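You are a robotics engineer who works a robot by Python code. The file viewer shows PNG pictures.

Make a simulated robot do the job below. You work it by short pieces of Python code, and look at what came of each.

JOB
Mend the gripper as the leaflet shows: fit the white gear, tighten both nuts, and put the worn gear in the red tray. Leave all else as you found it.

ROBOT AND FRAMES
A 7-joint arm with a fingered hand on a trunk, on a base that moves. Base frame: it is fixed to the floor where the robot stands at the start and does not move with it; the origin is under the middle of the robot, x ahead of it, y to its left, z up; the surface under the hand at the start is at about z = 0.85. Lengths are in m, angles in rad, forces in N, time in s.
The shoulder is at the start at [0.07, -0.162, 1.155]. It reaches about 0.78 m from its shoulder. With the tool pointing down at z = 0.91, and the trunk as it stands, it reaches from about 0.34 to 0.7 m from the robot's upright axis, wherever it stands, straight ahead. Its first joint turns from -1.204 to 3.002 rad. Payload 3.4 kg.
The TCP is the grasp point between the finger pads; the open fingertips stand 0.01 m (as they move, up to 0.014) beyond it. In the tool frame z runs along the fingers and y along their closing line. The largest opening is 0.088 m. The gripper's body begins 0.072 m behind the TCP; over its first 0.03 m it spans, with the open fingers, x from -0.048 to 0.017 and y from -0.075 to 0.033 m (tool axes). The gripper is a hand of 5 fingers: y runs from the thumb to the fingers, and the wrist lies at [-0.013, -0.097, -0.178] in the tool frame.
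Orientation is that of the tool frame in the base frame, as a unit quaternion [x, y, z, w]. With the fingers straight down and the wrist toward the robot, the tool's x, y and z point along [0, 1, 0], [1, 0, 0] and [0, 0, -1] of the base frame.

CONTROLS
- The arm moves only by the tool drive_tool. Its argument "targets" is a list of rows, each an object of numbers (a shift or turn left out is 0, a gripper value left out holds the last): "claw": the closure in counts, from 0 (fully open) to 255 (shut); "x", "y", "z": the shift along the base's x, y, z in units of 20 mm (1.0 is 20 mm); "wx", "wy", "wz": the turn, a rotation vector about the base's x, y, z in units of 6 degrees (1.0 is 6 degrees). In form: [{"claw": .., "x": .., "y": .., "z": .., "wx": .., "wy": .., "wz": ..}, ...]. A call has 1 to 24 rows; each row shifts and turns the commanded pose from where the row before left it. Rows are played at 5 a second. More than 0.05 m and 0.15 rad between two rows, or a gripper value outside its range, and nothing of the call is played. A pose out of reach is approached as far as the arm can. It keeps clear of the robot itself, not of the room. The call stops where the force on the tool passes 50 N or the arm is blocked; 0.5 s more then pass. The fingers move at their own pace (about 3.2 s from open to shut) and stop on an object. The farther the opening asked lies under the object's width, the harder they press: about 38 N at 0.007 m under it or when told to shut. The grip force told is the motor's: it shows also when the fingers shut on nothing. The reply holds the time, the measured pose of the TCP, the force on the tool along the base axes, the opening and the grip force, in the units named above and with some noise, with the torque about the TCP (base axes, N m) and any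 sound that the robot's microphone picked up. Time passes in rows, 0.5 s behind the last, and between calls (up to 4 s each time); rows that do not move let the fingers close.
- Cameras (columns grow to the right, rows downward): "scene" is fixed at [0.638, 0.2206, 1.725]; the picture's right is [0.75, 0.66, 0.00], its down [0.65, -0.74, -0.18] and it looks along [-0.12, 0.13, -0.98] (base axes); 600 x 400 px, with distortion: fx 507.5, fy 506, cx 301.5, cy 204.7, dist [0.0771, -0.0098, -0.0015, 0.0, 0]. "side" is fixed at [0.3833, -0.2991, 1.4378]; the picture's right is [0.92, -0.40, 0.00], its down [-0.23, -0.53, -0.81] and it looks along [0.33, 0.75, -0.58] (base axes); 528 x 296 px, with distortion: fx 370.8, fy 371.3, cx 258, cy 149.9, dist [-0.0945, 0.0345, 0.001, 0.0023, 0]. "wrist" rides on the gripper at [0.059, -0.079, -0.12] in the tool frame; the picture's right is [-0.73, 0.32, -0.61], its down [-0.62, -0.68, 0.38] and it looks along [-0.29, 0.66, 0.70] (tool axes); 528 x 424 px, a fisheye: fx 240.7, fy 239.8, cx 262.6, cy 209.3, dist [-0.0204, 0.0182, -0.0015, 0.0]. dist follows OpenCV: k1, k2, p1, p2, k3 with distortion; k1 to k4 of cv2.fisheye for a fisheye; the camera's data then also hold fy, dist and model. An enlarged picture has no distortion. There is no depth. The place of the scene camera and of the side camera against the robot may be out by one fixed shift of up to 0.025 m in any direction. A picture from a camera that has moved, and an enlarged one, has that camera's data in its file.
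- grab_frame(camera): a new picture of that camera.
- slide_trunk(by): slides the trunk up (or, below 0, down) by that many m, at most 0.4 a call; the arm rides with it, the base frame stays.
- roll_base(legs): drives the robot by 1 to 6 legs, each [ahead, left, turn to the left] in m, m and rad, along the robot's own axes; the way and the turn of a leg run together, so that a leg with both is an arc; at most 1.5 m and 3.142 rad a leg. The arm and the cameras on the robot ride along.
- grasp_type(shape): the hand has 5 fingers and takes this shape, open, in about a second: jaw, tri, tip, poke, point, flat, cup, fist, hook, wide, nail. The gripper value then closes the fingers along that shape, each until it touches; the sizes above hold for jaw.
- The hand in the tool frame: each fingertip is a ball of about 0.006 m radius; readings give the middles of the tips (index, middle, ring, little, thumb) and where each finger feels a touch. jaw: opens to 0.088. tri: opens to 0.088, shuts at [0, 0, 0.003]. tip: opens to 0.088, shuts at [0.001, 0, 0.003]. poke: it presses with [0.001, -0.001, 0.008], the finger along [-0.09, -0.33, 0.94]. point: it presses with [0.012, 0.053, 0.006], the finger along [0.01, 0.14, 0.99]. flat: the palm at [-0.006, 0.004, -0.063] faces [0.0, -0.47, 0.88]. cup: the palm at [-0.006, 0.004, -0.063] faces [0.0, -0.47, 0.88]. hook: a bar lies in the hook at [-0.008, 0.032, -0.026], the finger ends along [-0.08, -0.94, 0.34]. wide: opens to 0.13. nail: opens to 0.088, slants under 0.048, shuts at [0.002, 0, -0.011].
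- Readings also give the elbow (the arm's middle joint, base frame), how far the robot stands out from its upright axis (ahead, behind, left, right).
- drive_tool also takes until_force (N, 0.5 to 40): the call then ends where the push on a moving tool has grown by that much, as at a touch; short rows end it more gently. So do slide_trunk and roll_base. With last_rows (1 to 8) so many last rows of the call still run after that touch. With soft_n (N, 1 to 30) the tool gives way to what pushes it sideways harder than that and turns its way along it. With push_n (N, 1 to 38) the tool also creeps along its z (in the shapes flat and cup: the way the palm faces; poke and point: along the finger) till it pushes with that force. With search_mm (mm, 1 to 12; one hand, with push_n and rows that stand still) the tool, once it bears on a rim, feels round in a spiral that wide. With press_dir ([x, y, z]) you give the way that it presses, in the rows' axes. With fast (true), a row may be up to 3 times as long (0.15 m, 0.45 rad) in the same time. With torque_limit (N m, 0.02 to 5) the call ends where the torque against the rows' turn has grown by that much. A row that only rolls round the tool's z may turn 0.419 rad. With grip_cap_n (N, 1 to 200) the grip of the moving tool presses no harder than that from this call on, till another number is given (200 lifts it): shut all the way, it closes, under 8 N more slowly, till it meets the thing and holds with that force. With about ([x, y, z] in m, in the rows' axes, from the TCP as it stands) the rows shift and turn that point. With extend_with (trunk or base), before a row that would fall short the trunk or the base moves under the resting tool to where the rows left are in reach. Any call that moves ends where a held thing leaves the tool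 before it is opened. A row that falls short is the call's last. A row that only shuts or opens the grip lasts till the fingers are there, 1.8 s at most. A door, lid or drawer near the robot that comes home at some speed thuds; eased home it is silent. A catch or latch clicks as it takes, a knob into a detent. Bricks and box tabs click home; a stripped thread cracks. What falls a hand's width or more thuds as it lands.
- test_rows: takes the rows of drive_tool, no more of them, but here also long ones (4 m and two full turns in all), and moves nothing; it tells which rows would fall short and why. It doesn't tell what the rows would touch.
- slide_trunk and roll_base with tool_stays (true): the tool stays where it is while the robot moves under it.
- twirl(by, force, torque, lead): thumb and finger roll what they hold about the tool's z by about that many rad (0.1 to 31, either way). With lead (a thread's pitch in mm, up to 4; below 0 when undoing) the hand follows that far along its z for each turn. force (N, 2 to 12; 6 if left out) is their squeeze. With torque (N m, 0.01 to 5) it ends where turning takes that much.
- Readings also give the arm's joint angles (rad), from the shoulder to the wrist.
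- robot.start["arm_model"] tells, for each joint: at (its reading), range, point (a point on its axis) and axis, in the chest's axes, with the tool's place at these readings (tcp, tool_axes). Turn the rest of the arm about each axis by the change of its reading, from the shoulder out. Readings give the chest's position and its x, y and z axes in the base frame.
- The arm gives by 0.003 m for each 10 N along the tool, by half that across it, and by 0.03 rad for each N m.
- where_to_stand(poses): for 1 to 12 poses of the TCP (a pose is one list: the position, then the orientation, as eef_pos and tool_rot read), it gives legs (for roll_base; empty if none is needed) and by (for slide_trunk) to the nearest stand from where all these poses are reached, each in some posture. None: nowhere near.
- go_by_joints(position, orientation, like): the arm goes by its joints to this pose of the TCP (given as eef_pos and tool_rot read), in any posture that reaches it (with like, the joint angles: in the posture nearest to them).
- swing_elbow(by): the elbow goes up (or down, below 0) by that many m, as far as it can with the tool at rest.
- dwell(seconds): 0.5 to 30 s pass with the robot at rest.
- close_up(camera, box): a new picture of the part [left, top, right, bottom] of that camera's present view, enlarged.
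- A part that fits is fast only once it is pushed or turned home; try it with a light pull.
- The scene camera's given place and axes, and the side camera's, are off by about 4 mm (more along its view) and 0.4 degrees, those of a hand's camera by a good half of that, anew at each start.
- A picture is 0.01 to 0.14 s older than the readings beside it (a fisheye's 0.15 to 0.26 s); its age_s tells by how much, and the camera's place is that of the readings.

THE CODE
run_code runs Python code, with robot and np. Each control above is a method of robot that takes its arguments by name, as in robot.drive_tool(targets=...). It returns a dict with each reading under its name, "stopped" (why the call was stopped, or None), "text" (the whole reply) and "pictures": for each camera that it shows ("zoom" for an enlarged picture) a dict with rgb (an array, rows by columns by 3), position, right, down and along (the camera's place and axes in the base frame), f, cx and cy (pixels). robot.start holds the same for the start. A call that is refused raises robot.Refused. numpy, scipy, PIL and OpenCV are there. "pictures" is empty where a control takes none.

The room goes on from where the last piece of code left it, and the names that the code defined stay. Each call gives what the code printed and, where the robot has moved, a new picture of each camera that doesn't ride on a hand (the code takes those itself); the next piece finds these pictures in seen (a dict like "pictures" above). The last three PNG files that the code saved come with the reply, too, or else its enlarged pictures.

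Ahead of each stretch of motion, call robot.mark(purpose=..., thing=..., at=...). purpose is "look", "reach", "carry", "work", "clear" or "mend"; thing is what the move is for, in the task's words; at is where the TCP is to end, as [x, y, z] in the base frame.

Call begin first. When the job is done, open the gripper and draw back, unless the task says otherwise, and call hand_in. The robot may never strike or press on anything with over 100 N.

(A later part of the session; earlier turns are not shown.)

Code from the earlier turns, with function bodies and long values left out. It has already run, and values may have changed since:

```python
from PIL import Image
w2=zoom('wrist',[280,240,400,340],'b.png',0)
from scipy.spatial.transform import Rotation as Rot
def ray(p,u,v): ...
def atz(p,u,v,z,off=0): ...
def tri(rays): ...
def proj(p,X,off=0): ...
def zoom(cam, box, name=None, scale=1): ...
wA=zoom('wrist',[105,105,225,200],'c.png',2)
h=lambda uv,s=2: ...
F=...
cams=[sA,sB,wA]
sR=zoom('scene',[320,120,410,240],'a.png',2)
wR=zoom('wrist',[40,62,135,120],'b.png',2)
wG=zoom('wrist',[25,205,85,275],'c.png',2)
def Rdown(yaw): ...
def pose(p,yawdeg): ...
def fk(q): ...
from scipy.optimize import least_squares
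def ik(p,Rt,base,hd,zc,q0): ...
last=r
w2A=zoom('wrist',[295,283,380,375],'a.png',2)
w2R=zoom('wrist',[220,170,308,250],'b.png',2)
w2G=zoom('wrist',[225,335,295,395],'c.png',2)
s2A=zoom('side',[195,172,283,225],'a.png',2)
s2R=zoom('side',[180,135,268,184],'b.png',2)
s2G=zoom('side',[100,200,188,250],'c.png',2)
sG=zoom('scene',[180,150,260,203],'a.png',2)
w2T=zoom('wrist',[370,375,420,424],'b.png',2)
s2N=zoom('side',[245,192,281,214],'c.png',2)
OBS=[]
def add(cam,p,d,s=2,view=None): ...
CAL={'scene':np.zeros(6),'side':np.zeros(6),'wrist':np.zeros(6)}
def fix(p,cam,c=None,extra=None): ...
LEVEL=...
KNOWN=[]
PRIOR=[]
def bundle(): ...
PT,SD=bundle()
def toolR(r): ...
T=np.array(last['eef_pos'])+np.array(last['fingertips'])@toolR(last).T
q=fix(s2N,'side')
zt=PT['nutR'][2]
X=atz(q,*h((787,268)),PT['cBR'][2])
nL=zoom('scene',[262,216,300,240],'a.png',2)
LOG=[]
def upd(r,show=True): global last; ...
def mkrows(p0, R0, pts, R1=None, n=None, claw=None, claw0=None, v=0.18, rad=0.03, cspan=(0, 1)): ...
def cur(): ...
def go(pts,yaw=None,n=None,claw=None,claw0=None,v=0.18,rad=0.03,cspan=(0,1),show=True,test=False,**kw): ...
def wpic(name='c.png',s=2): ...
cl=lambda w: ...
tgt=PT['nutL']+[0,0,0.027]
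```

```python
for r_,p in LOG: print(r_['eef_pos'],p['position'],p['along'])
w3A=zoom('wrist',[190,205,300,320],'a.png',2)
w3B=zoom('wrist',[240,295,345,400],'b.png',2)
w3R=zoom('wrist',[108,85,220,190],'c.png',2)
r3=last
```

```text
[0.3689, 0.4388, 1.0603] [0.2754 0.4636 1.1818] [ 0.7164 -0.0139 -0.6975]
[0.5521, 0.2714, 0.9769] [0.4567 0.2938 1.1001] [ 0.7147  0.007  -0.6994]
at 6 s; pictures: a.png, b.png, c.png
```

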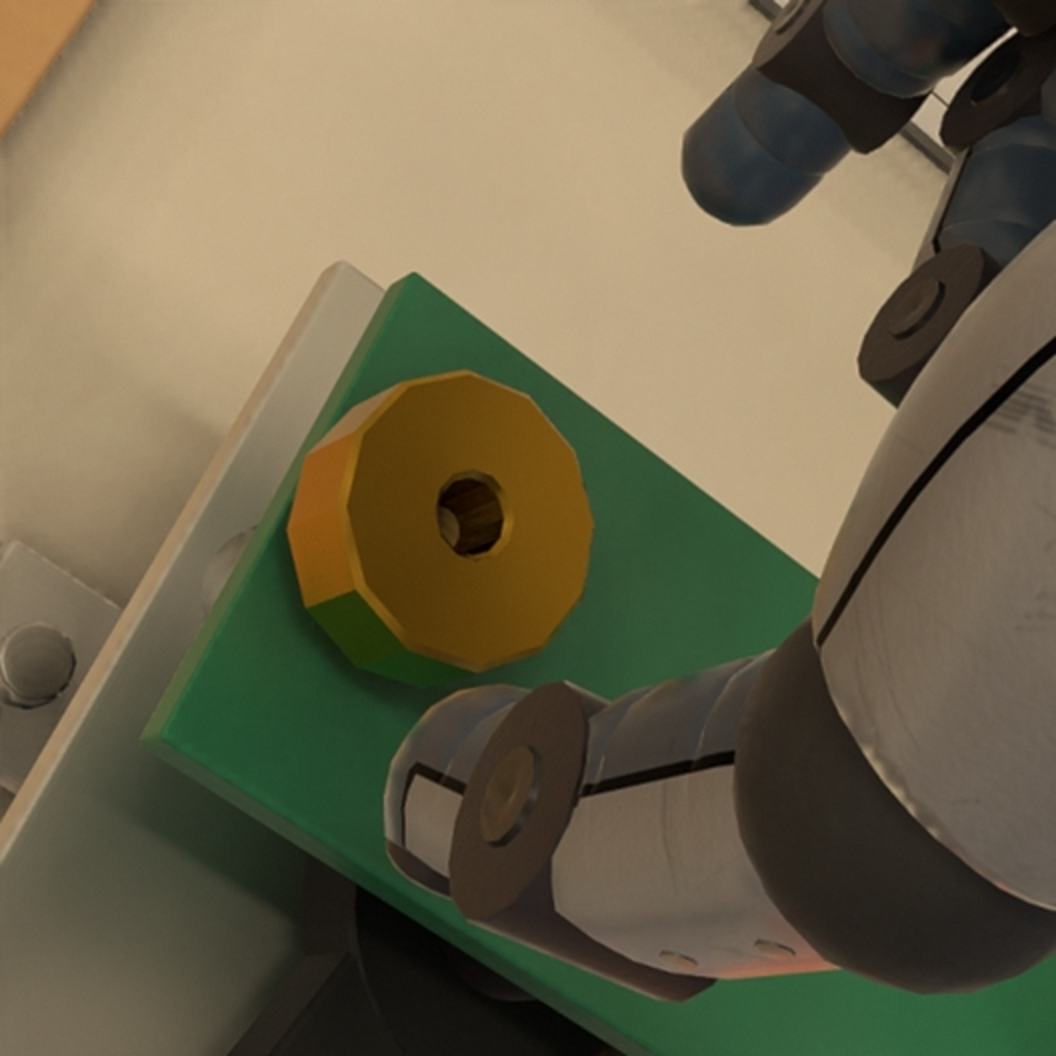

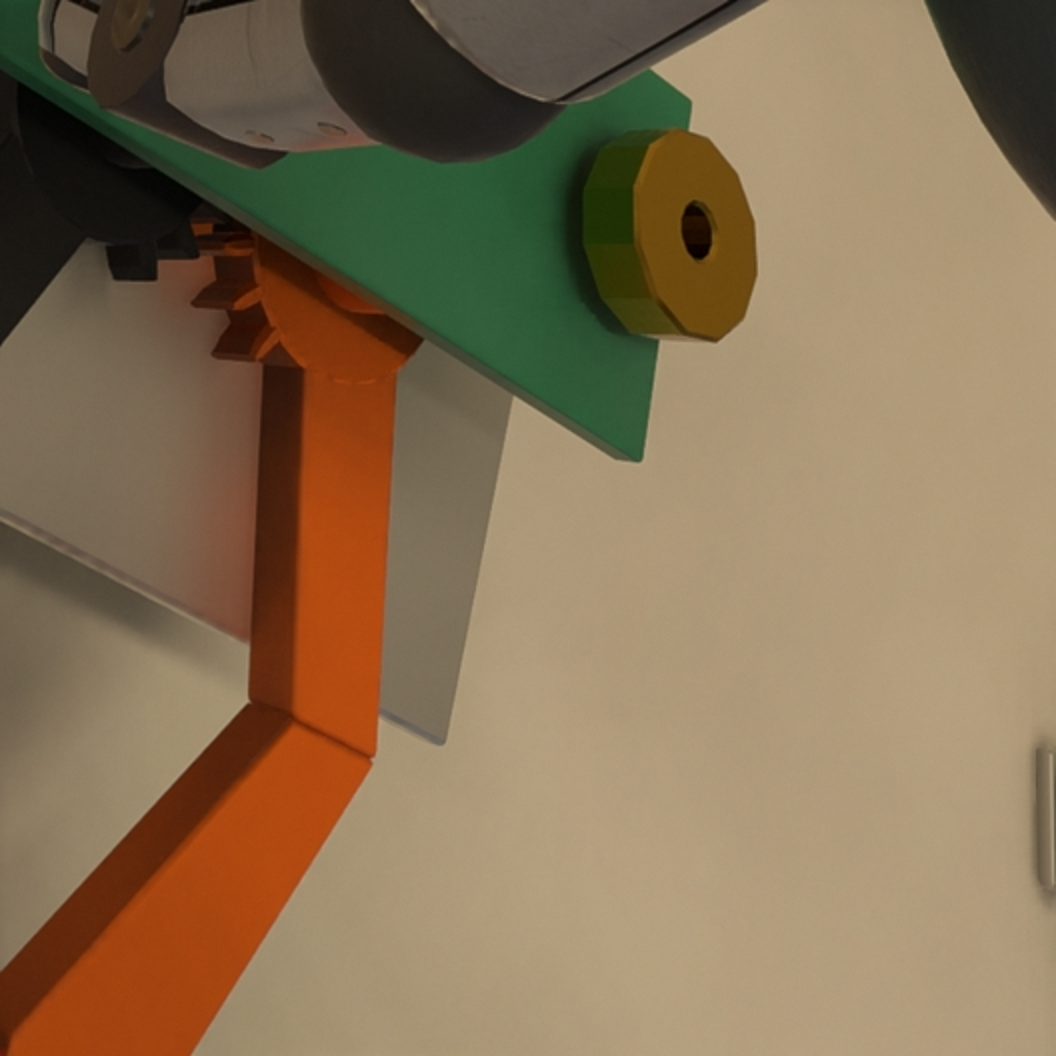

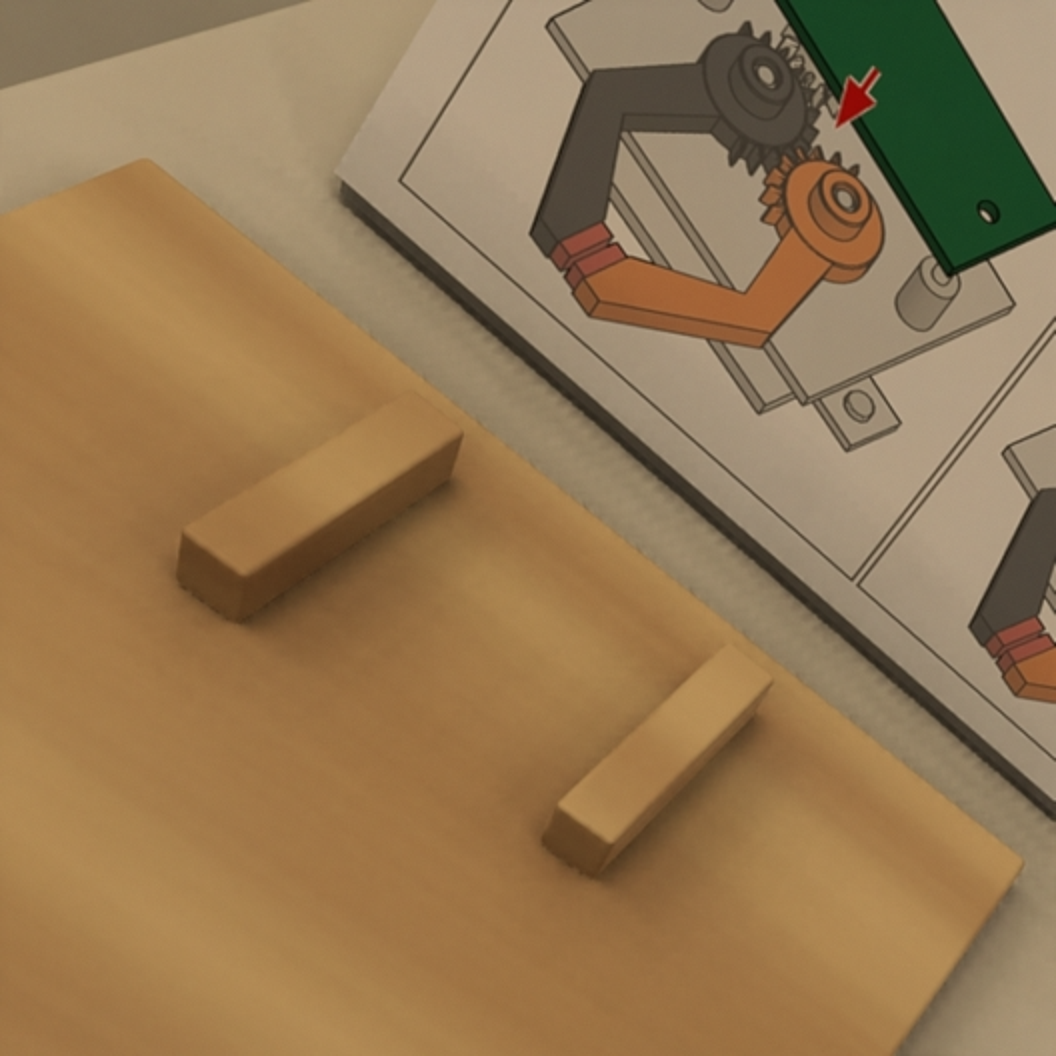

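```python
w3G=zoom('wrist',[45,335,92,385],'a.png',2)
s3=zoom('side',[185,145,273,195],'b.png',2)
w3C=zoom('wrist',[160,290,260,390],'c.png',2)
```

```text
at 6 s; pictures: a.png, b.png, c.png
```

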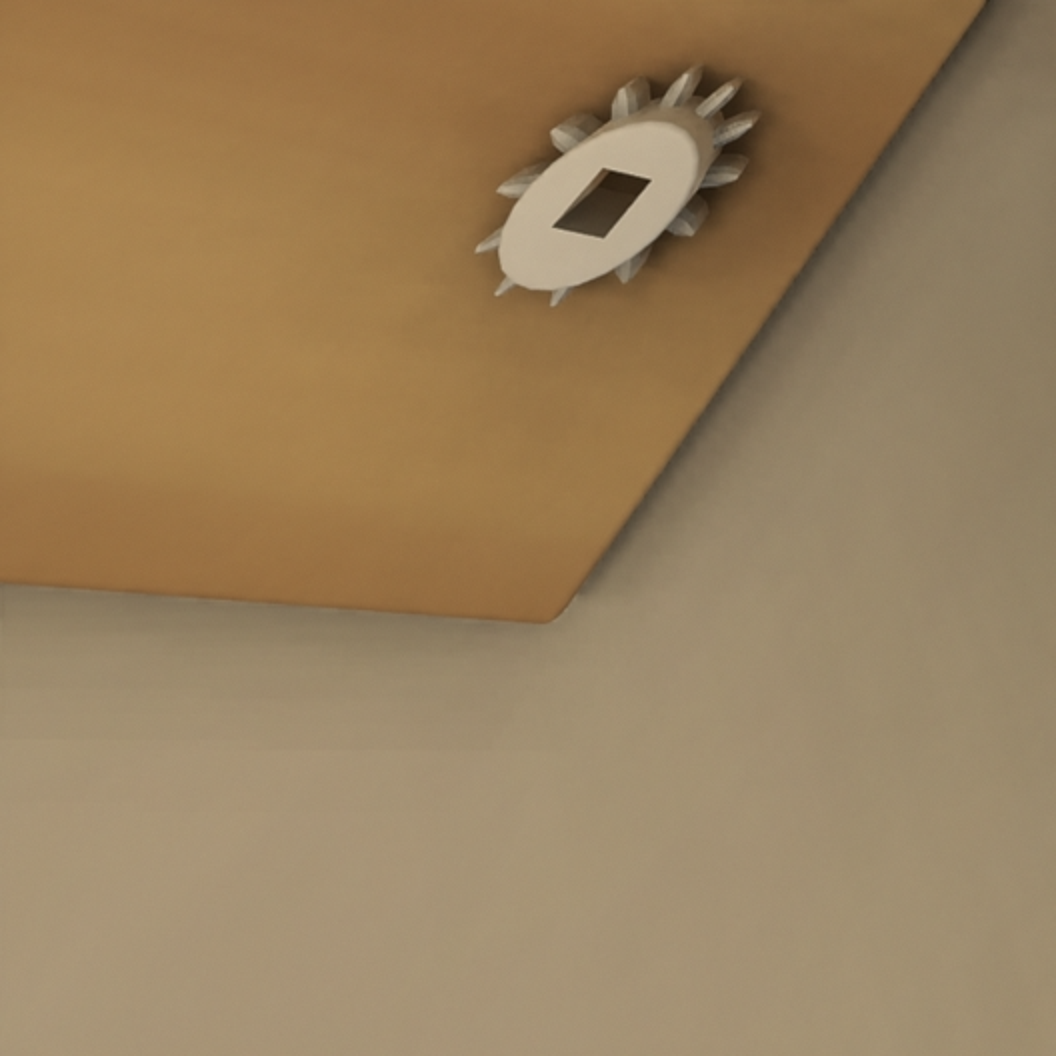

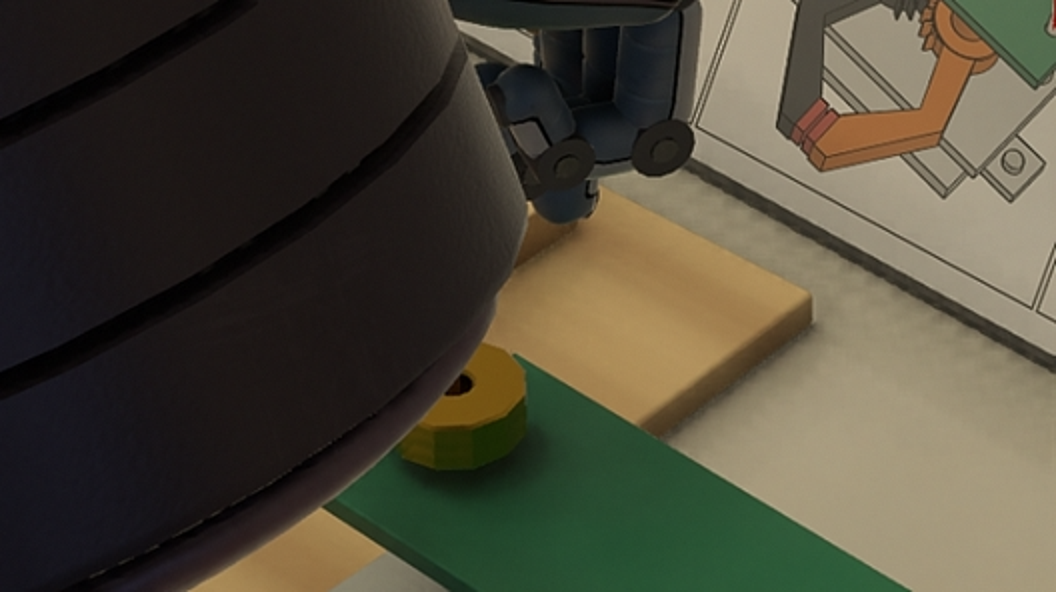

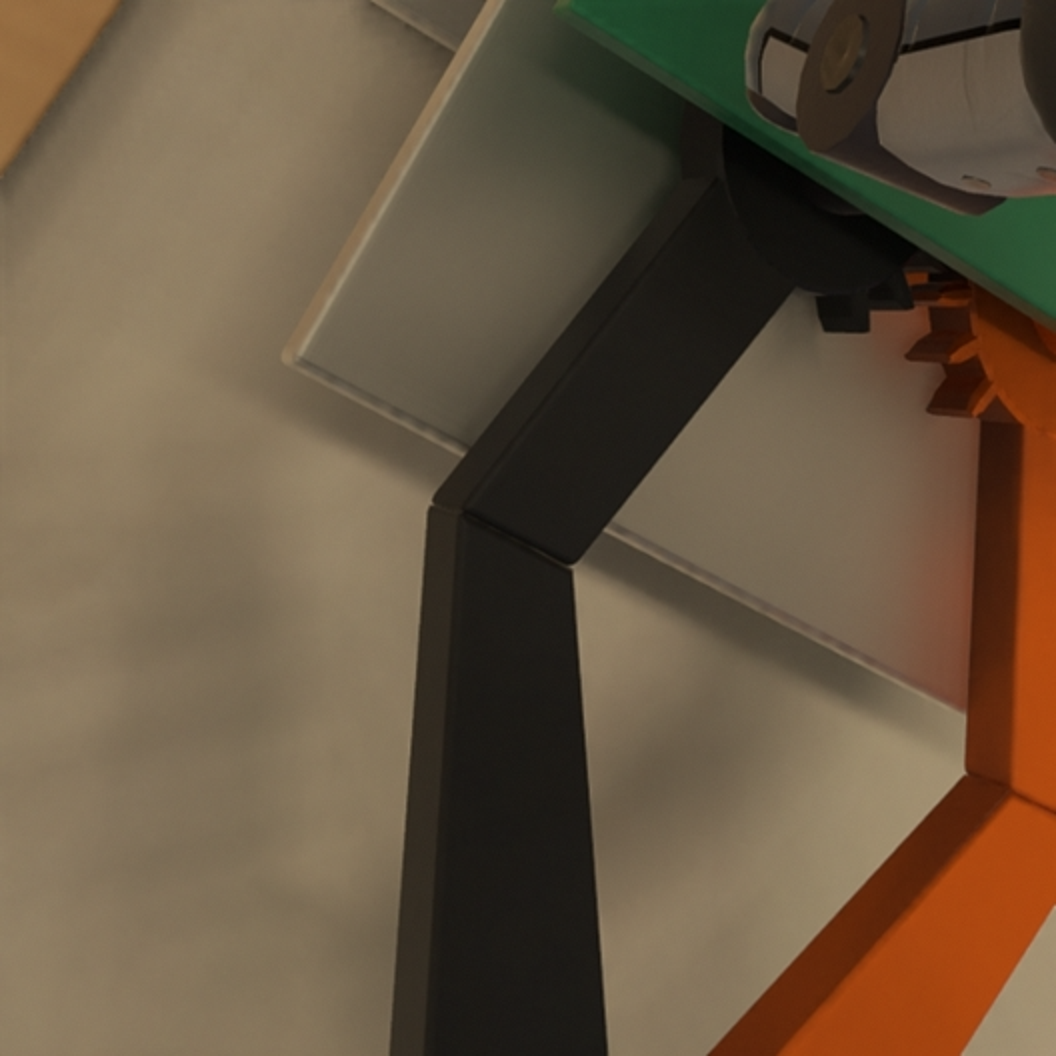

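```python
add('wrist',w3A,dict(nutL=(475,514),cFL=(160,739),cBL=(416,271)),view=2)
add('wrist',w3B,dict(nutR=(699,231),cFR=(642,461),cBR=(692,101),bFR=(445,745),oE=(376,760)),view=2)
add('wrist',w3R,dict(r1FL=(181,531),r1FR=(242,577),r1BL=(412,391),r1BR=(464,433),r2FL=(556,803),r2FR=(611,845),r2BL=(728,642),r2BR=(774,680),dBL=(147,157),dBR=(1024,862),lf=(400,181)),view=2)
add('wrist',w3G,dict(gBL=(604,167),gBR=(652,180),gFR=(604,238),gFL=(552,227),dFR=(553,624)),view=2)
add('wrist',w3C,dict(bFL=(296,361),kE=(462,513)),view=2)
OBS_given=list(OBS)
PT,SD=bundle(); print(PT['nutL'],PT['nutR'],PT['dFR'])
RV={0:robot.start,1:None,2:r3}
RV[1]=dict(eef_pos=[0.36885,0.43905,1.06025],tool_rot=[0.554,0.833,-0.0005,-0.001])
prs=[(robot.start,wA),(RV[1],w2R)]+LOG
CAMT=np.mean([toolR(r_).T@(p['position']-np.array(r_['eef_pos'])) for r_,p in prs],axis=0)
CAMR=Rot.from_matrix([toolR(r_).T@np.column_stack([p['right'],p['down'],p['along']]) for r_,p in prs]).mean().as_matrix()
print(CAMT)
def wp(p,r):
    q=dict(p); Rm=toolR(r); q['position']=np.array(r['eef_pos'])+Rm@CAMT
    q['right'],q['down'],q['along']=(Rm@CAMR).T
    return q
cache={}
OBS=[]
for cam,vw,p,k,uv in OBS_given:
    if cam=='wrist':
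        if id(p) not in cache: cache[id(p)]=wp(p,RV[vw])
        p=cache[id(p)]
    OBS.append((cam,vw,p,k,uv))
PT,SD=bundle(); print(PT['nutL'],PT['nutR'],PT['dFR'])
tipsW=lambda r: np.array(r['eef_pos'])+np.array(r['fingertips'])@toolR(r).T
T=tipsW(r3)
print(proj(fix(wp(w3A,r3),'wrist'),T[0])*2+.5,proj(fix(wp(w3A,r3),'wrist'),T[4])*2+.5,proj(fix(s3,'side'),T[0])*2+.5,w3A['f'],s3['f'])
```

```text
rms 0.7576555879814897 {'scene': array([-0.0033, -0.0095,  0.0049, -0.0049,  0.0096,  0.0014]), 'side': array([-0.006 , -0.0126,  0.0099,  0.0034,  0.0023, -0.0009]), 'wrist': array([-0.    ,  0.0016, -0.0003, -0.002 ,  0.0026,  0.0029])} [0.0015 0.0016 0.0017 0.0014 0.0016 0.0017]
[[-0.0001  0.0001  0.      0.0003  0.0006  0.    ]
 [-0.0001 -0.0003  0.0008 -0.0002 -0.0004 -0.0008]
 [ 0.0001  0.0002 -0.0014  0.0001 -0.0002  0.0004]]
  big wrist 0 dFR 4.4
  big scene None r1FR 3.3
  big wrist 0 r2FR 3.1
[0.5511 0.2685 0.9526] [0.595  0.1721 0.9527] [0.3796 0.2281 0.8613]
[ 0.0601 -0.0776 -0.1215]
rms 0.6816740374250233 {'scene': array([-0.0015, -0.0099,  0.0048, -0.0026,  0.0096, -0.0007]), 'side': array([-0.0037, -0.013 ,  0.009 ,  0.0043, -0.0004, -0.0009]), 'wrist': array([ 0.    ,  0.0009,  0.    , -0.0011, -0.0009,  0.0028])} [0.0015 0.0014 0.0016 0.0013 0.0014 0.0015]
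[[-0.0001  0.      0.0002  0.0008 -0.0002  0.0011]
 [ 0.     -0.0002  0.     -0.     -0.0001 -0.    ]
 [ 0.0001  0.0001 -0.0003 -0.0006  0.     -0.0013]]
  big wrist 0 dFR 3.7
  big scene None r1FR 3.3
[0.5517 0.2694 0.9521] [0.5957 0.1732 0.9521] [0.3801 0.2288 0.861 ]
[723.0239 169.2147] [466.5869 789.068 ] [559.2681 203.7901] 984.9 2188.3
at 6 s; pictures: none, as the robot has not moved
```

```python
go([[0.5523,0.2698,0.949]],24.6,n=5,claw=cl(0.034),claw0=cl(0.046))
def wz(box,name=None,s=2): return wp(zoom('wrist',box,name,s),last)
BOX=[205,215,300,310]
w4=wz(BOX,'a.png'); r4=last
q=fix(w4,'wrist'); print(proj(q,PT['nutL'])*2+.5,[proj(q,t)*2+.5 for t in tipsW(last)[[0,4]]])
s4=zoom('side',[200,160,255,192],'b.png',2)
```

```text
t: 7.8
eef_pos: [0.5533, 0.2709, 0.9496]
tool_rot: [0.54, 0.842, 0.002, -0.001]
wrist_force: [-0.1, -0.4, 0.3]
torque: [0.01, -0.01, -0.02]
opening: 0.0333
grasp_force: 0.0
shape: tip
fingertips: [[-0.0001, 0.0226, 0.0036], [-0.0067, -0.0033, -0.0396], [-0.0211, -0.0054, -0.0471], [-0.031, -0.007, -0.0524], [0.0006, -0.0224, 0.0027]]
joint angles: [1.929, 0.675, -2.161, 1.892, -2.119, 0.937, -1.7]
joints allow a turn about the tool's z of: [1.571, -0.524]
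stopped: None
camT [ 0.0593 -0.0782 -0.122 ]
[583.8346 442.7683] [array([644.9493, 170.8255]), array([395.0967, 740.9106])]
at 8 s; pictures: scene, side, a.png, b.png
```

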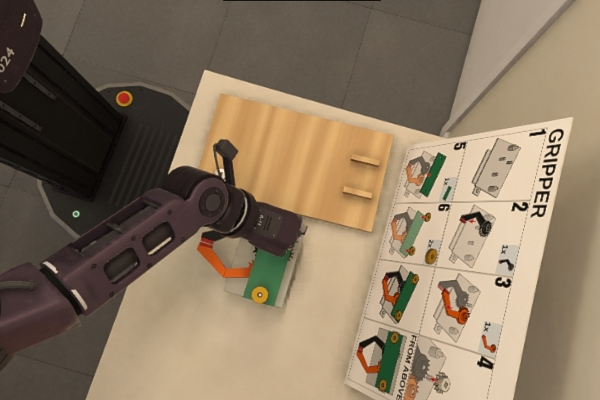

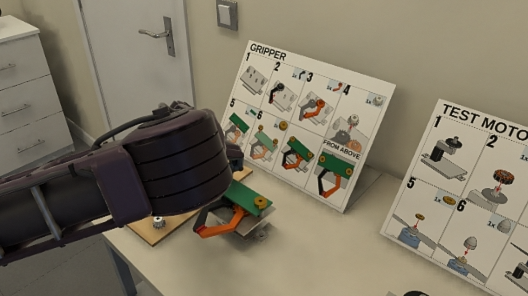

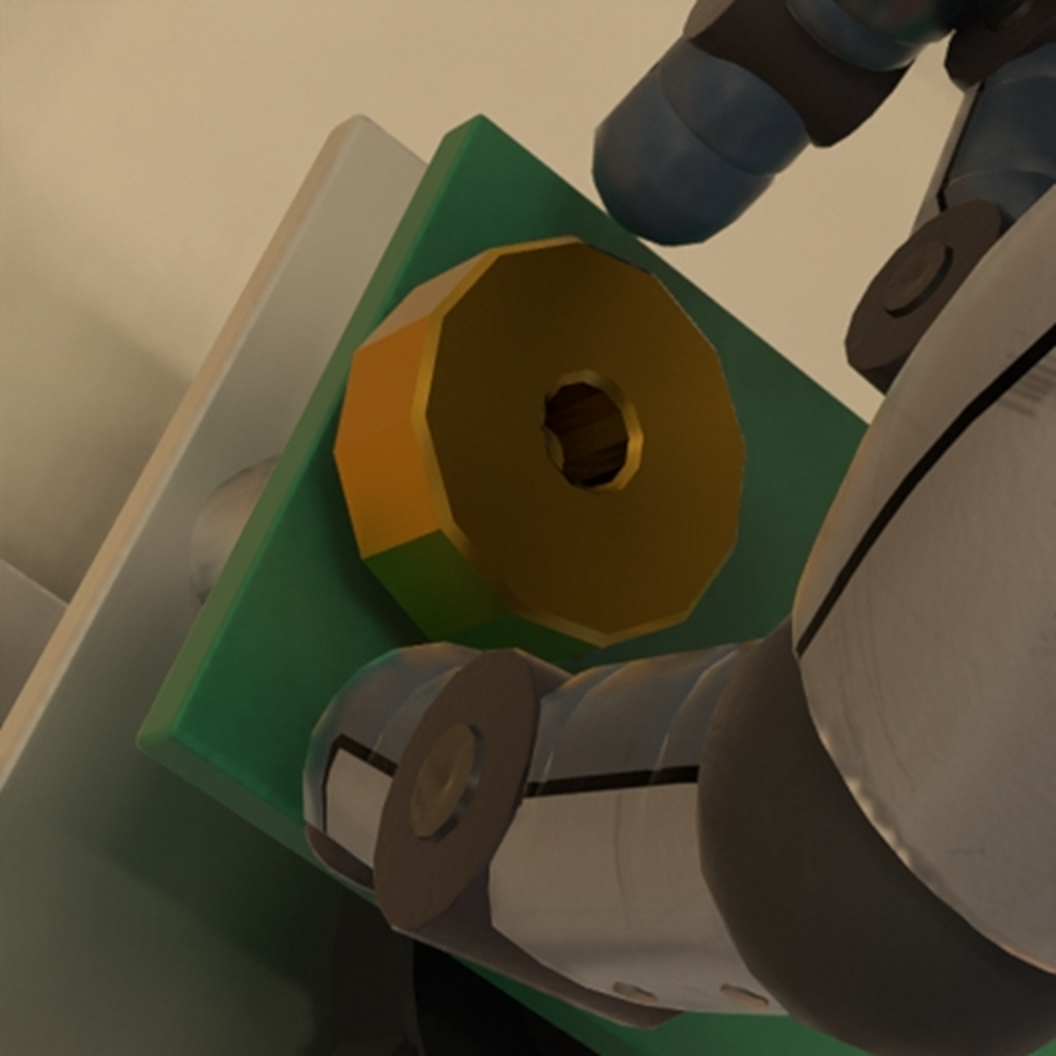

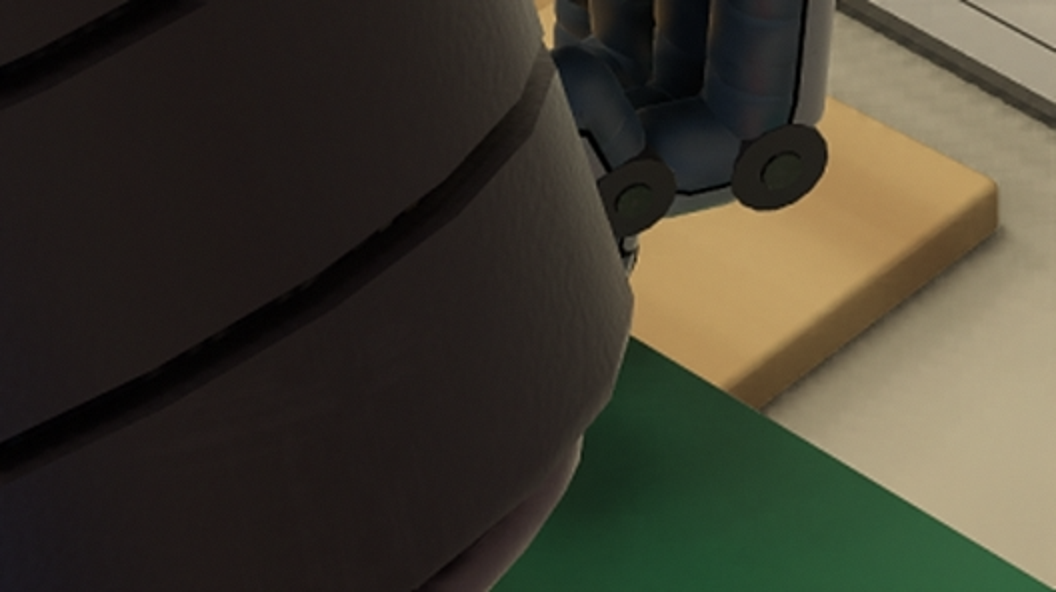

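```python
def step(d,n=1,claw=None,hold=0,show=True,w=(0,0,0),**kw):
    d=np.array(d,float)/.02/n; w=np.array(w,float)/6/n
    rows=[dict(x=float(d[0]),y=float(d[1]),z=float(d[2]),wx=float(w[0]),wy=float(w[1]),wz=float(w[2])) for _ in range(n)]+[dict(x=0.) for _ in range(hold)]
    if claw is not None: rows[0]['claw']=float(claw)
    return upd(robot.drive_tool(targets=rows,**kw),show)
step([-0.001,-0.001,0.0004])
robot.mark(purpose='work',thing='left nut',at=[0.5523,0.2699,0.957])
upd(robot.twirl(by=-6.28,force=8,lead=-1.0))
w5=wz(BOX,'a.png'); r5=last
q=fix(w5,'wrist'); print([proj(q,PT[k])*2+.5 for k in ('nutL','cFL','cBL')])
```

```text
t: 8.2
eef_pos: [0.5517, 0.2722, 0.9508]
tool_rot: [0.54, 0.842, 0.003, -0.001]
wrist_force: [0.0, 0.5, -0.2]
torque: [-0.02, -0.05, 0.0]
opening: 0.0333
grasp_force: 0.1
shape: tip
fingertips: [[-0.0001, 0.0226, 0.0036], [-0.0067, -0.0033, -0.0396], [-0.0211, -0.0054, -0.0471], [-0.031, -0.007, -0.0524], [0.0006, -0.0224, 0.0027]]
joint angles: [1.93, 0.675, -2.159, 1.897, -2.121, 0.941, -1.695]
joints allow a turn about the tool's z of: [1.571, -0.524]
stopped: None
camT [ 0.0587 -0.0797 -0.1205]
t: 41.2
eef_pos: [0.5517, 0.2722, 0.9597]
tool_rot: [0.843, 0.538, 0.005, 0.004]
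wrist_force: [0.2, 1.0, 1.5]
mean force: [0.41, 0.06, 1.14]
torque: [-0.01, 0.0, -0.01]
opening: 0.0
grasp_force: 5.6
shape: tip
fingertips: [[0.0005, 0.0043, 0.0041], [-0.0067, -0.0033, -0.0396], [-0.0211, -0.0054, -0.0471], [-0.0298, -0.0073, -0.0519], [0.0001, -0.006, 0.0034]]
touch: [-, -, -, -, [0.0012, -0.0055, 0.0076]]
joint angles: [1.946, 0.398, -2.164, 1.73, -1.868, 1.431, -0.967]
fingers rolled: -3.316
strokes: 3
stopped: the grip shut on nothing
stopped: the grip shut on nothing
camT [ 0.06   -0.077  -0.1221]
[array([530.7504, 456.7263]), array([413.9164, 926.0748]), array([174.3909, 204.4157])]
at 41 s; pictures: scene, side, a.png
```

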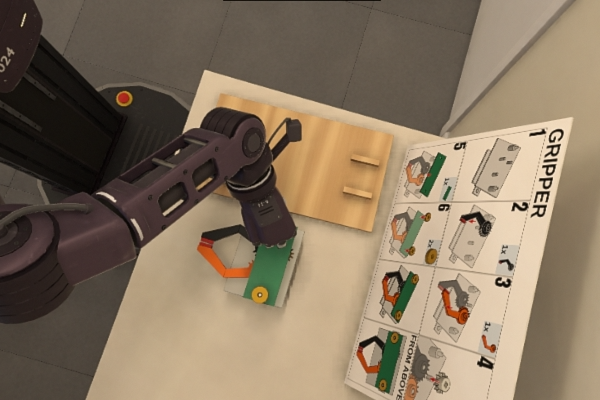

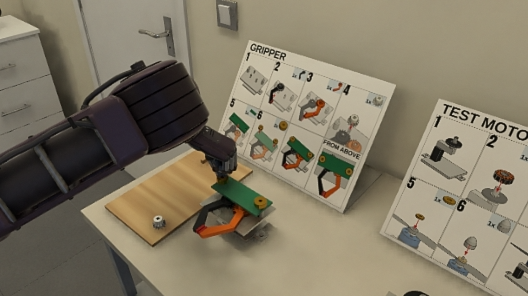

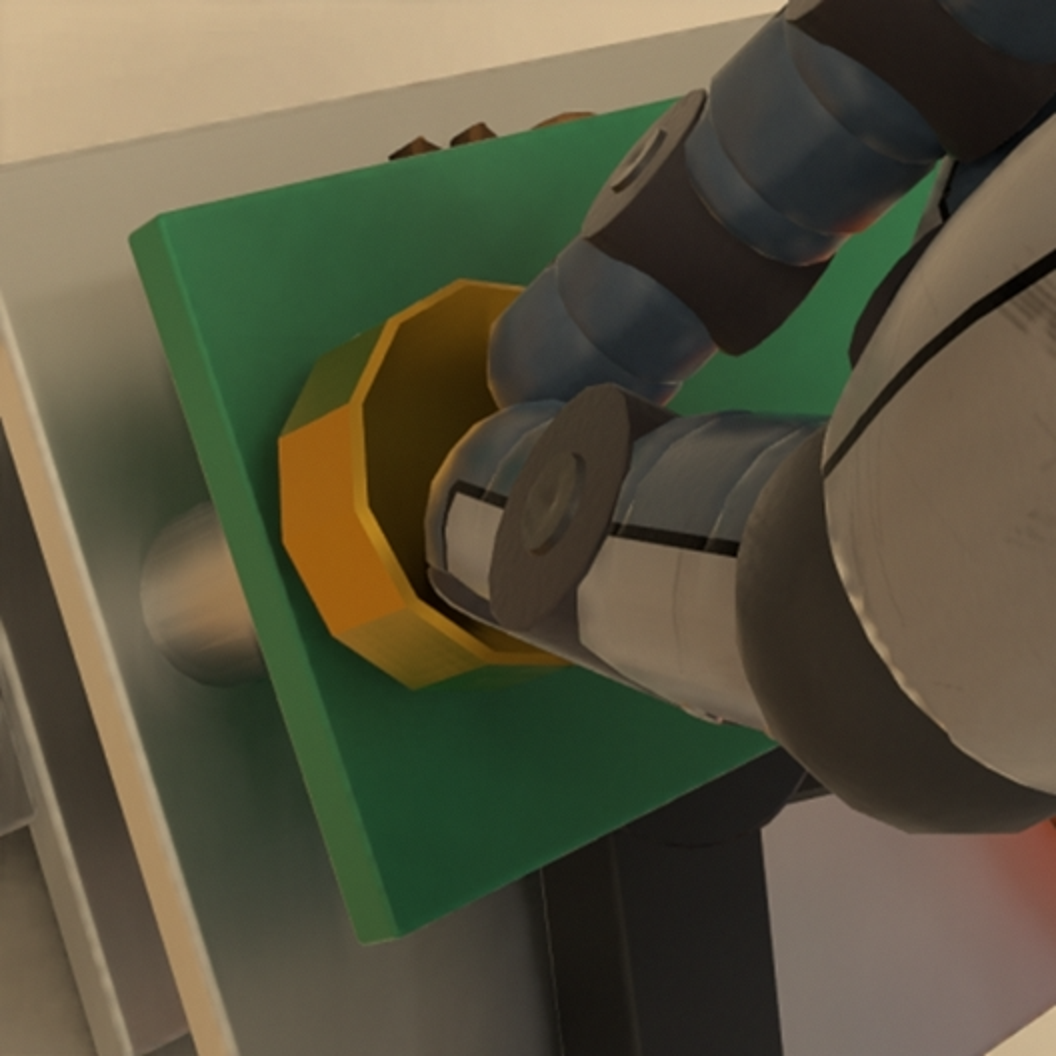

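```python
print(r5['text'])
s5=zoom('side',[195,172,283,225],'a.png',2)
s5b=zoom('side',[205,165,245,192],'b.png',2)
im=np.hstack([s2A['rgb'][0:110,110:240],s5['rgb'][0:110,110:240]])
Image.fromarray(im).resize((260*5,110*5),Image.BICUBIC).save('c.png')
```

```text
t: 41.2
eef_pos: [0.5517, 0.2722, 0.9597]
tool_rot: [0.843, 0.538, 0.005, 0.004]
wrist_force: [0.2, 1.0, 1.5]
mean force: [0.41, 0.06, 1.14]
torque: [-0.01, 0.0, -0.01]
opening: 0.0
grasp_force: 5.6
shape: tip
fingertips: [[0.0005, 0.0043, 0.0041], [-0.0067, -0.0033, -0.0396], [-0.0211, -0.0054, -0.0471], [-0.0298, -0.0073, -0.0519], [0.0001, -0.006, 0.0034]]
touch: [-, -, -, -, [0.0012, -0.0055, 0.0076]]
joint angles: [1.946, 0.398, -2.164, 1.73, -1.868, 1.431, -0.967]
elbow: [0.4253, 0.069, 1.2472]
trunk travel left (down, up): [-0.641, 0.299]
robot x, y, heading: [-0.0009, 0.1692, 0.395]
stands out: [0.582, 0.261, 0.261, 0.332]
chest position: [0.0023, 0.1682, 1.1549]
chest axes: [[0.9219, 0.3874, -0.0008], [-0.3874, 0.9219, 0.0011], [0.0011, -0.0007, 1.0]]
fingers rolled: -3.316
strokes: 3
stopped: the grip shut on nothing
at 41 s; pictures: a.png, b.png, c.png
```

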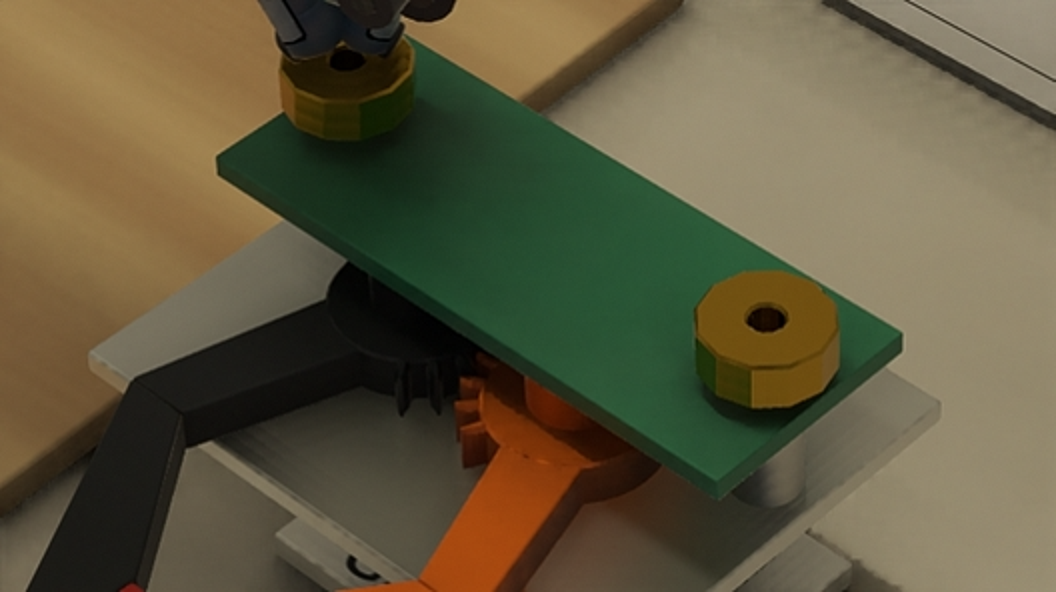

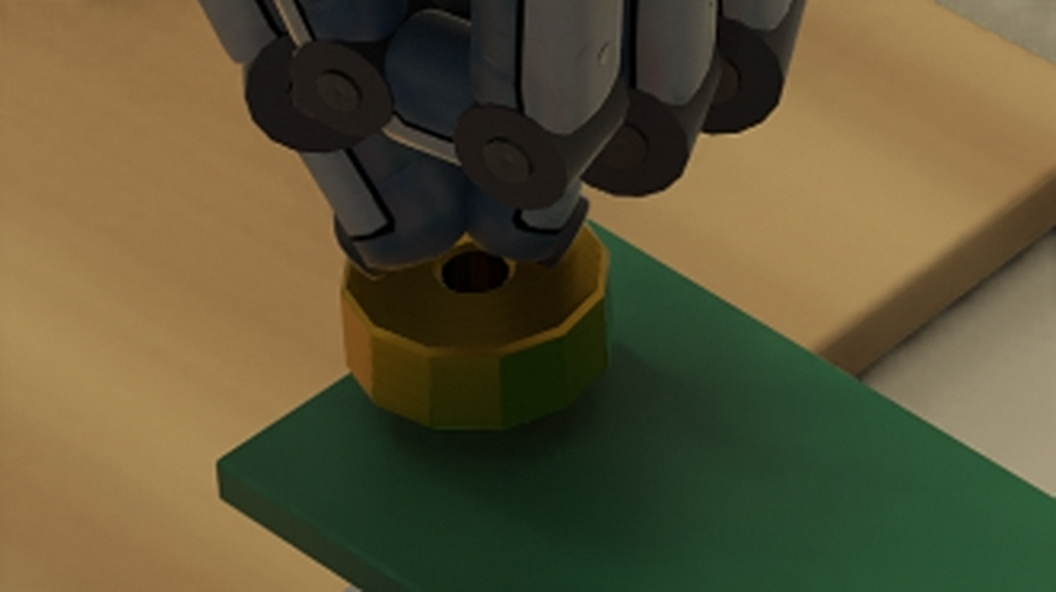

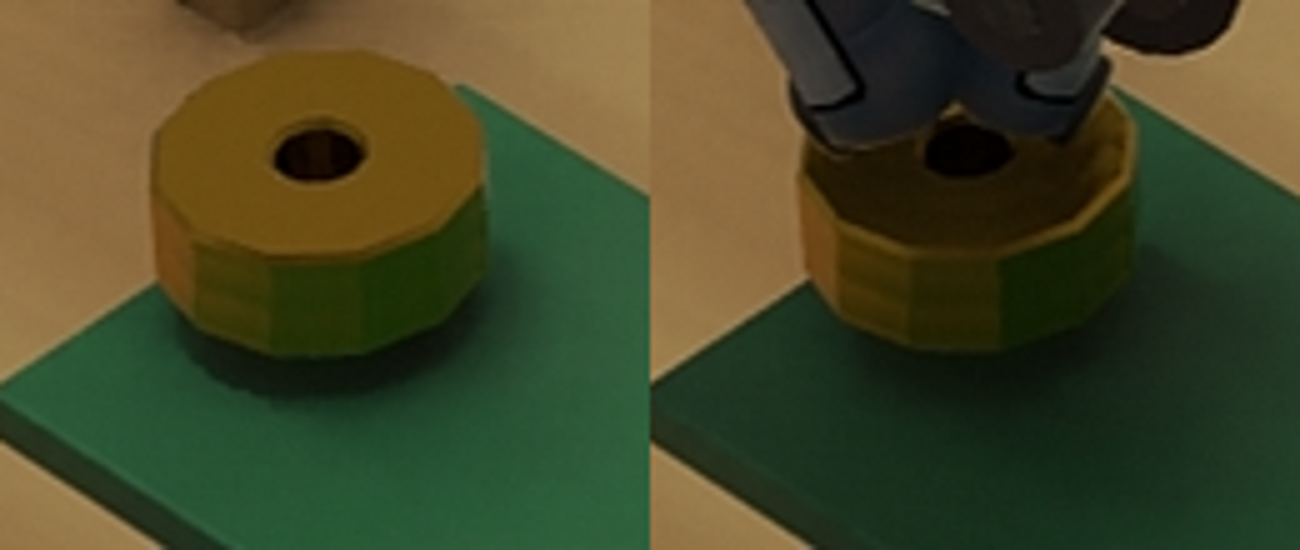

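```python
def yawof(r): y=toolR(r)[:,1]; return np.degrees(np.arctan2(y[1],y[0]))
print(yawof(last))
print(robot.test_rows(targets=[dict(wz=10/6.)]*18)['text'])
print(robot.test_rows(targets=[dict(wz=-10/6.)]*8)['text'])
for nm in ('nutL','nutR'):
  q=np.array(last['joint angles'])
  for yw in range(-30,150,20):
    q,e,el=ik(PT[nm],Rdown(np.radians(yw)),(0,.169),.397,1.155,q); print(nm,yw,np.round(q,2),round(e,3),el)
def pnp(p,d,r,s=2):
    # TCP place from known corners in a wrist picture (turn taken from the readings)
    def f(x):
        q=fix(p,'wrist',extra=x)
        return np.r_[np.concatenate([(proj(q,PT[k])-h(uv,s))/0.7 for k,uv in d.items()]),x[:3]/.0015,x[3:]/.002]
    x=least_squares(f,np.zeros(6),x_scale=1e-3).x
    e=np.array(r['eef_pos']); c=fix(p,'wrist')['position']
    return c+x[:3]+Rot.from_rotvec(x[3:]).apply(e-c),x
print(pnp(w4,dict(nutL=(593,430),cFL=(170,741),cBL=(483,113)),r4),r4['eef_pos'])
print(pnp(w5,dict(cFL=(399,937),cBL=(159,215)),r5),r5['eef_pos'])
```

```text
-24.909646060870244
would fall short: row 10, 11, 12, 13, 14, 15, 16, 17, 18 (row 10: joint 7 at its end (1 is at the shoulder); short by 0.0 m and 0.14 rad; no clear posture reaches the last pose from here; it does with the base 0.1 m ahead and 0.0 to the left; it does with the tool turned by [-0.105, -0.244, 0.0] rad about the base axes; with extend_with the robot looks for a place from which the rows are in reach)
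fingertips at the last pose, as now bent (base frame): [[0.547, 0.273, 0.955], [0.558, 0.277, 0.999], [0.567, 0.288, 1.006], [0.572, 0.296, 1.011], [0.557, 0.269, 0.956]]
would fall short: row 5, 6, 7, 8 (row 5: joint 3, 6 at its end (1 is at the shoulder); short by 0.002 m and 0.105 rad; no clear posture reaches the last pose from here; it does with the base 0.0 m ahead and 0.1 to the left; it does with the tool turned by [0.244, -0.07, 0.0] rad about the base axes; with extend_with the robot looks for a place from which the rows are in reach)
fingertips at the last pose, as now bent (base frame): [[0.552, 0.266, 0.955], [0.546, 0.277, 0.999], [0.533, 0.283, 1.006], [0.525, 0.287, 1.011], [0.554, 0.277, 0.956]]
nutL -30 [ 2.07  0.25 -2.43  1.68 -1.66  1.22 -0.88] 0.0 [ 0.3459 -0.2179  0.1282]
nutL -10 [ 2.04  0.41 -2.32  1.81 -1.92  1.17 -1.1 ] 0.0 [ 0.338  -0.2661  0.1136]
nutL 10 [ 1.92  0.61 -2.15  1.87 -2.1   1.11 -1.46] 0.0 [ 0.325  -0.3179  0.0785]
nutL 30 [ 1.77  0.76 -1.94  1.88 -2.12  1.   -1.93] 0.0 [ 0.3082 -0.3547  0.0394]
nutL 50 [ 1.69  0.83 -1.82  1.81 -1.92  0.84 -2.48] 0.0 [ 0.2967 -0.3708  0.0202]
nutL 70 [ 1.78  0.82 -1.97  1.74 -1.57  0.67 -3.  ] 0.133 [ 0.2967 -0.3683  0.0379]
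nutL 90 [ 2.13  0.61 -2.57  1.89 -1.58  0.17 -3.  ] 0.776 [ 0.3047 -0.3241  0.1189]
nutL 110 [ 2.09  0.59 -2.57  1.95 -1.85  0.11 -3.  ] 1.308 [ 0.3114 -0.319   0.1122]
nutL 130 [ 2.05  0.55 -2.57  1.97 -2.14  0.04 -3.  ] 1.809 [ 0.3213 -0.3092  0.1033]
nutR -30 [ 2.06  0.57 -2.41  1.73 -1.86  1.24 -1.04] 0.0 [ 0.3176 -0.312   0.1083]
nutR -10 [ 1.97  0.77 -2.23  1.83 -2.07  1.19 -1.36] 0.0 [ 0.2951 -0.359   0.0772]
nutR 10 [ 1.81  0.94 -1.99  1.85 -2.14  1.09 -1.8 ] 0.0 [ 0.2701 -0.3943  0.0377]
nutR 30 [ 1.68  1.03 -1.81  1.81 -2.02  0.93 -2.31] 0.0 [ 0.2519 -0.4112  0.0136]
nutR 50 [ 1.6   1.05 -1.7   1.7  -1.71  0.83 -2.91] 0.001 [ 0.2462 -0.4157  0.0016]
nutR 70 [ 2.08  0.92 -2.43  1.82 -1.57  0.42 -3.  ] 0.58 [ 0.256  -0.395   0.0809]
nutR 90 [ 2.12  0.84 -2.57  1.92 -1.78  0.26 -3.  ] 1.172 [ 0.2662 -0.3815  0.0936]
nutR 110 [ 2.06  0.8  -2.57  1.96 -2.04  0.18 -3.  ] 1.73 [ 0.2793 -0.3727  0.0851]
nutR 130 [ 1.95  0.78 -2.57  1.9  -2.39  0.01 -3.  ] 2.246 [ 0.2928 -0.3665  0.0631]
(array([0.5525, 0.2706, 0.9492]), array([-0.0008, -0.0002, -0.0004,  0.0003,  0.0003, -0.0007])) [0.5533, 0.2709, 0.9496]
(array([0.5523, 0.2716, 0.9605]), array([ 0.0006, -0.0006,  0.0008, -0.0001, -0.0006, -0.0006])) [0.5517, 0.2722, 0.9597]
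at 41 s; pictures: scene, side
```

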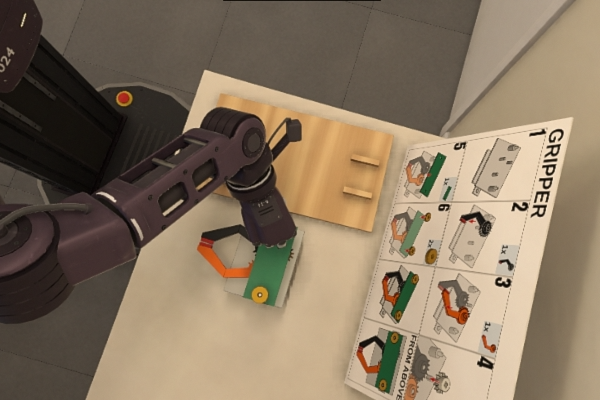

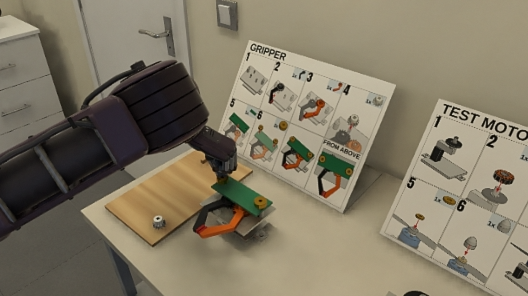

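```python
def meas(r=None):
    r=last if r is None else r
    for r_,p in LOG:
        if r_ is r: return 0.5*(np.array(r['eef_pos'])+p['position']-toolR(r)@CAMT)
    return np.array(r['eef_pos'])
def cur(): return meas(),toolR(last)
print(meas())
robot.mark(purpose='mend',thing='left nut',at=[0.552,0.2698,0.9497])
p0=np.array([0.5521,0.2717,0.9603])
rows=mkrows(p0,toolR(last),[p0+[0,-0.001,0.002]],Rdown(np.radians(-50)),n=7)
rows[0]['claw']=cl(0.035); rows[0]['z']+=0.05; rows[-1]['z']-=0.05
rows+=mkrows(p0+[0,-0.001,0.002],Rdown(np.radians(-50)),[[0.552,0.2698,0.9497]],Rdown(np.radians(-53.5)),n=4)
upd(robot.drive_tool(targets=rows)); print(meas())
w6a=wz(BOX,'a.png'); r6a=last
step([0,0,0],claw=cl(0.016),hold=3,grip_cap_n=10); print(meas())
w6=wz(BOX,'b.png'); r6=last
s6=zoom('side',[205,165,245,192],'c.png',2)
```

```text
[0.552 0.272 0.96 ]
t: 43.8
eef_pos: [0.5516, 0.2691, 0.9484]
tool_rot: [0.95, 0.312, -0.001, 0.0]
wrist_force: [-0.6, 0.3, 1.1]
torque: [0.01, -0.01, 0.0]
opening: 0.0357
grasp_force: 0.1
shape: tip
fingertips: [[-0.0005, 0.023, 0.0028], [-0.0067, -0.0033, -0.0396], [-0.0208, -0.0066, -0.0462], [-0.0313, -0.0074, -0.0512], [0.0003, -0.0247, 0.002]]
joint angles: [2.009, 0.159, -2.407, 1.477, -1.435, 1.41, -0.695]
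joints allow a turn about the tool's z of: [0.175, -1.745]
stopped: None
camT [ 0.0608 -0.0789 -0.1213]
[0.5515 0.2699 0.9483]
t: 45.5
eef_pos: [0.5513, 0.2695, 0.9485]
tool_rot: [0.95, 0.312, -0.001, 0.0]
wrist_force: [-1.3, -0.1, -0.5]
mean force: [-0.24, 0.59, 0.05]
torque: [0.05, -0.02, 0.02]
opening: 0.02
grasp_force: 9.9
shape: tip
fingertips: [[-0.0003, 0.0158, 0.0032], [-0.0072, -0.0032, -0.047], [-0.0207, -0.0059, -0.0526], [-0.0303, -0.006, -0.0574], [-0.0002, -0.0173, 0.0033]]
touch: [[0.0, 0.012, 0.0033], -, -, -, [0.0, -0.0124, 0.0027]]
joint angles: [2.009, 0.159, -2.405, 1.477, -1.436, 1.41, -0.695]
joints allow a turn about the tool's z of: [0.175, -1.745]
stopped: None
camT [ 0.0609 -0.079  -0.1214]
[0.5512 0.2703 0.9484]
at 45 s; pictures: scene, side, a.png, b.png, c.png
```

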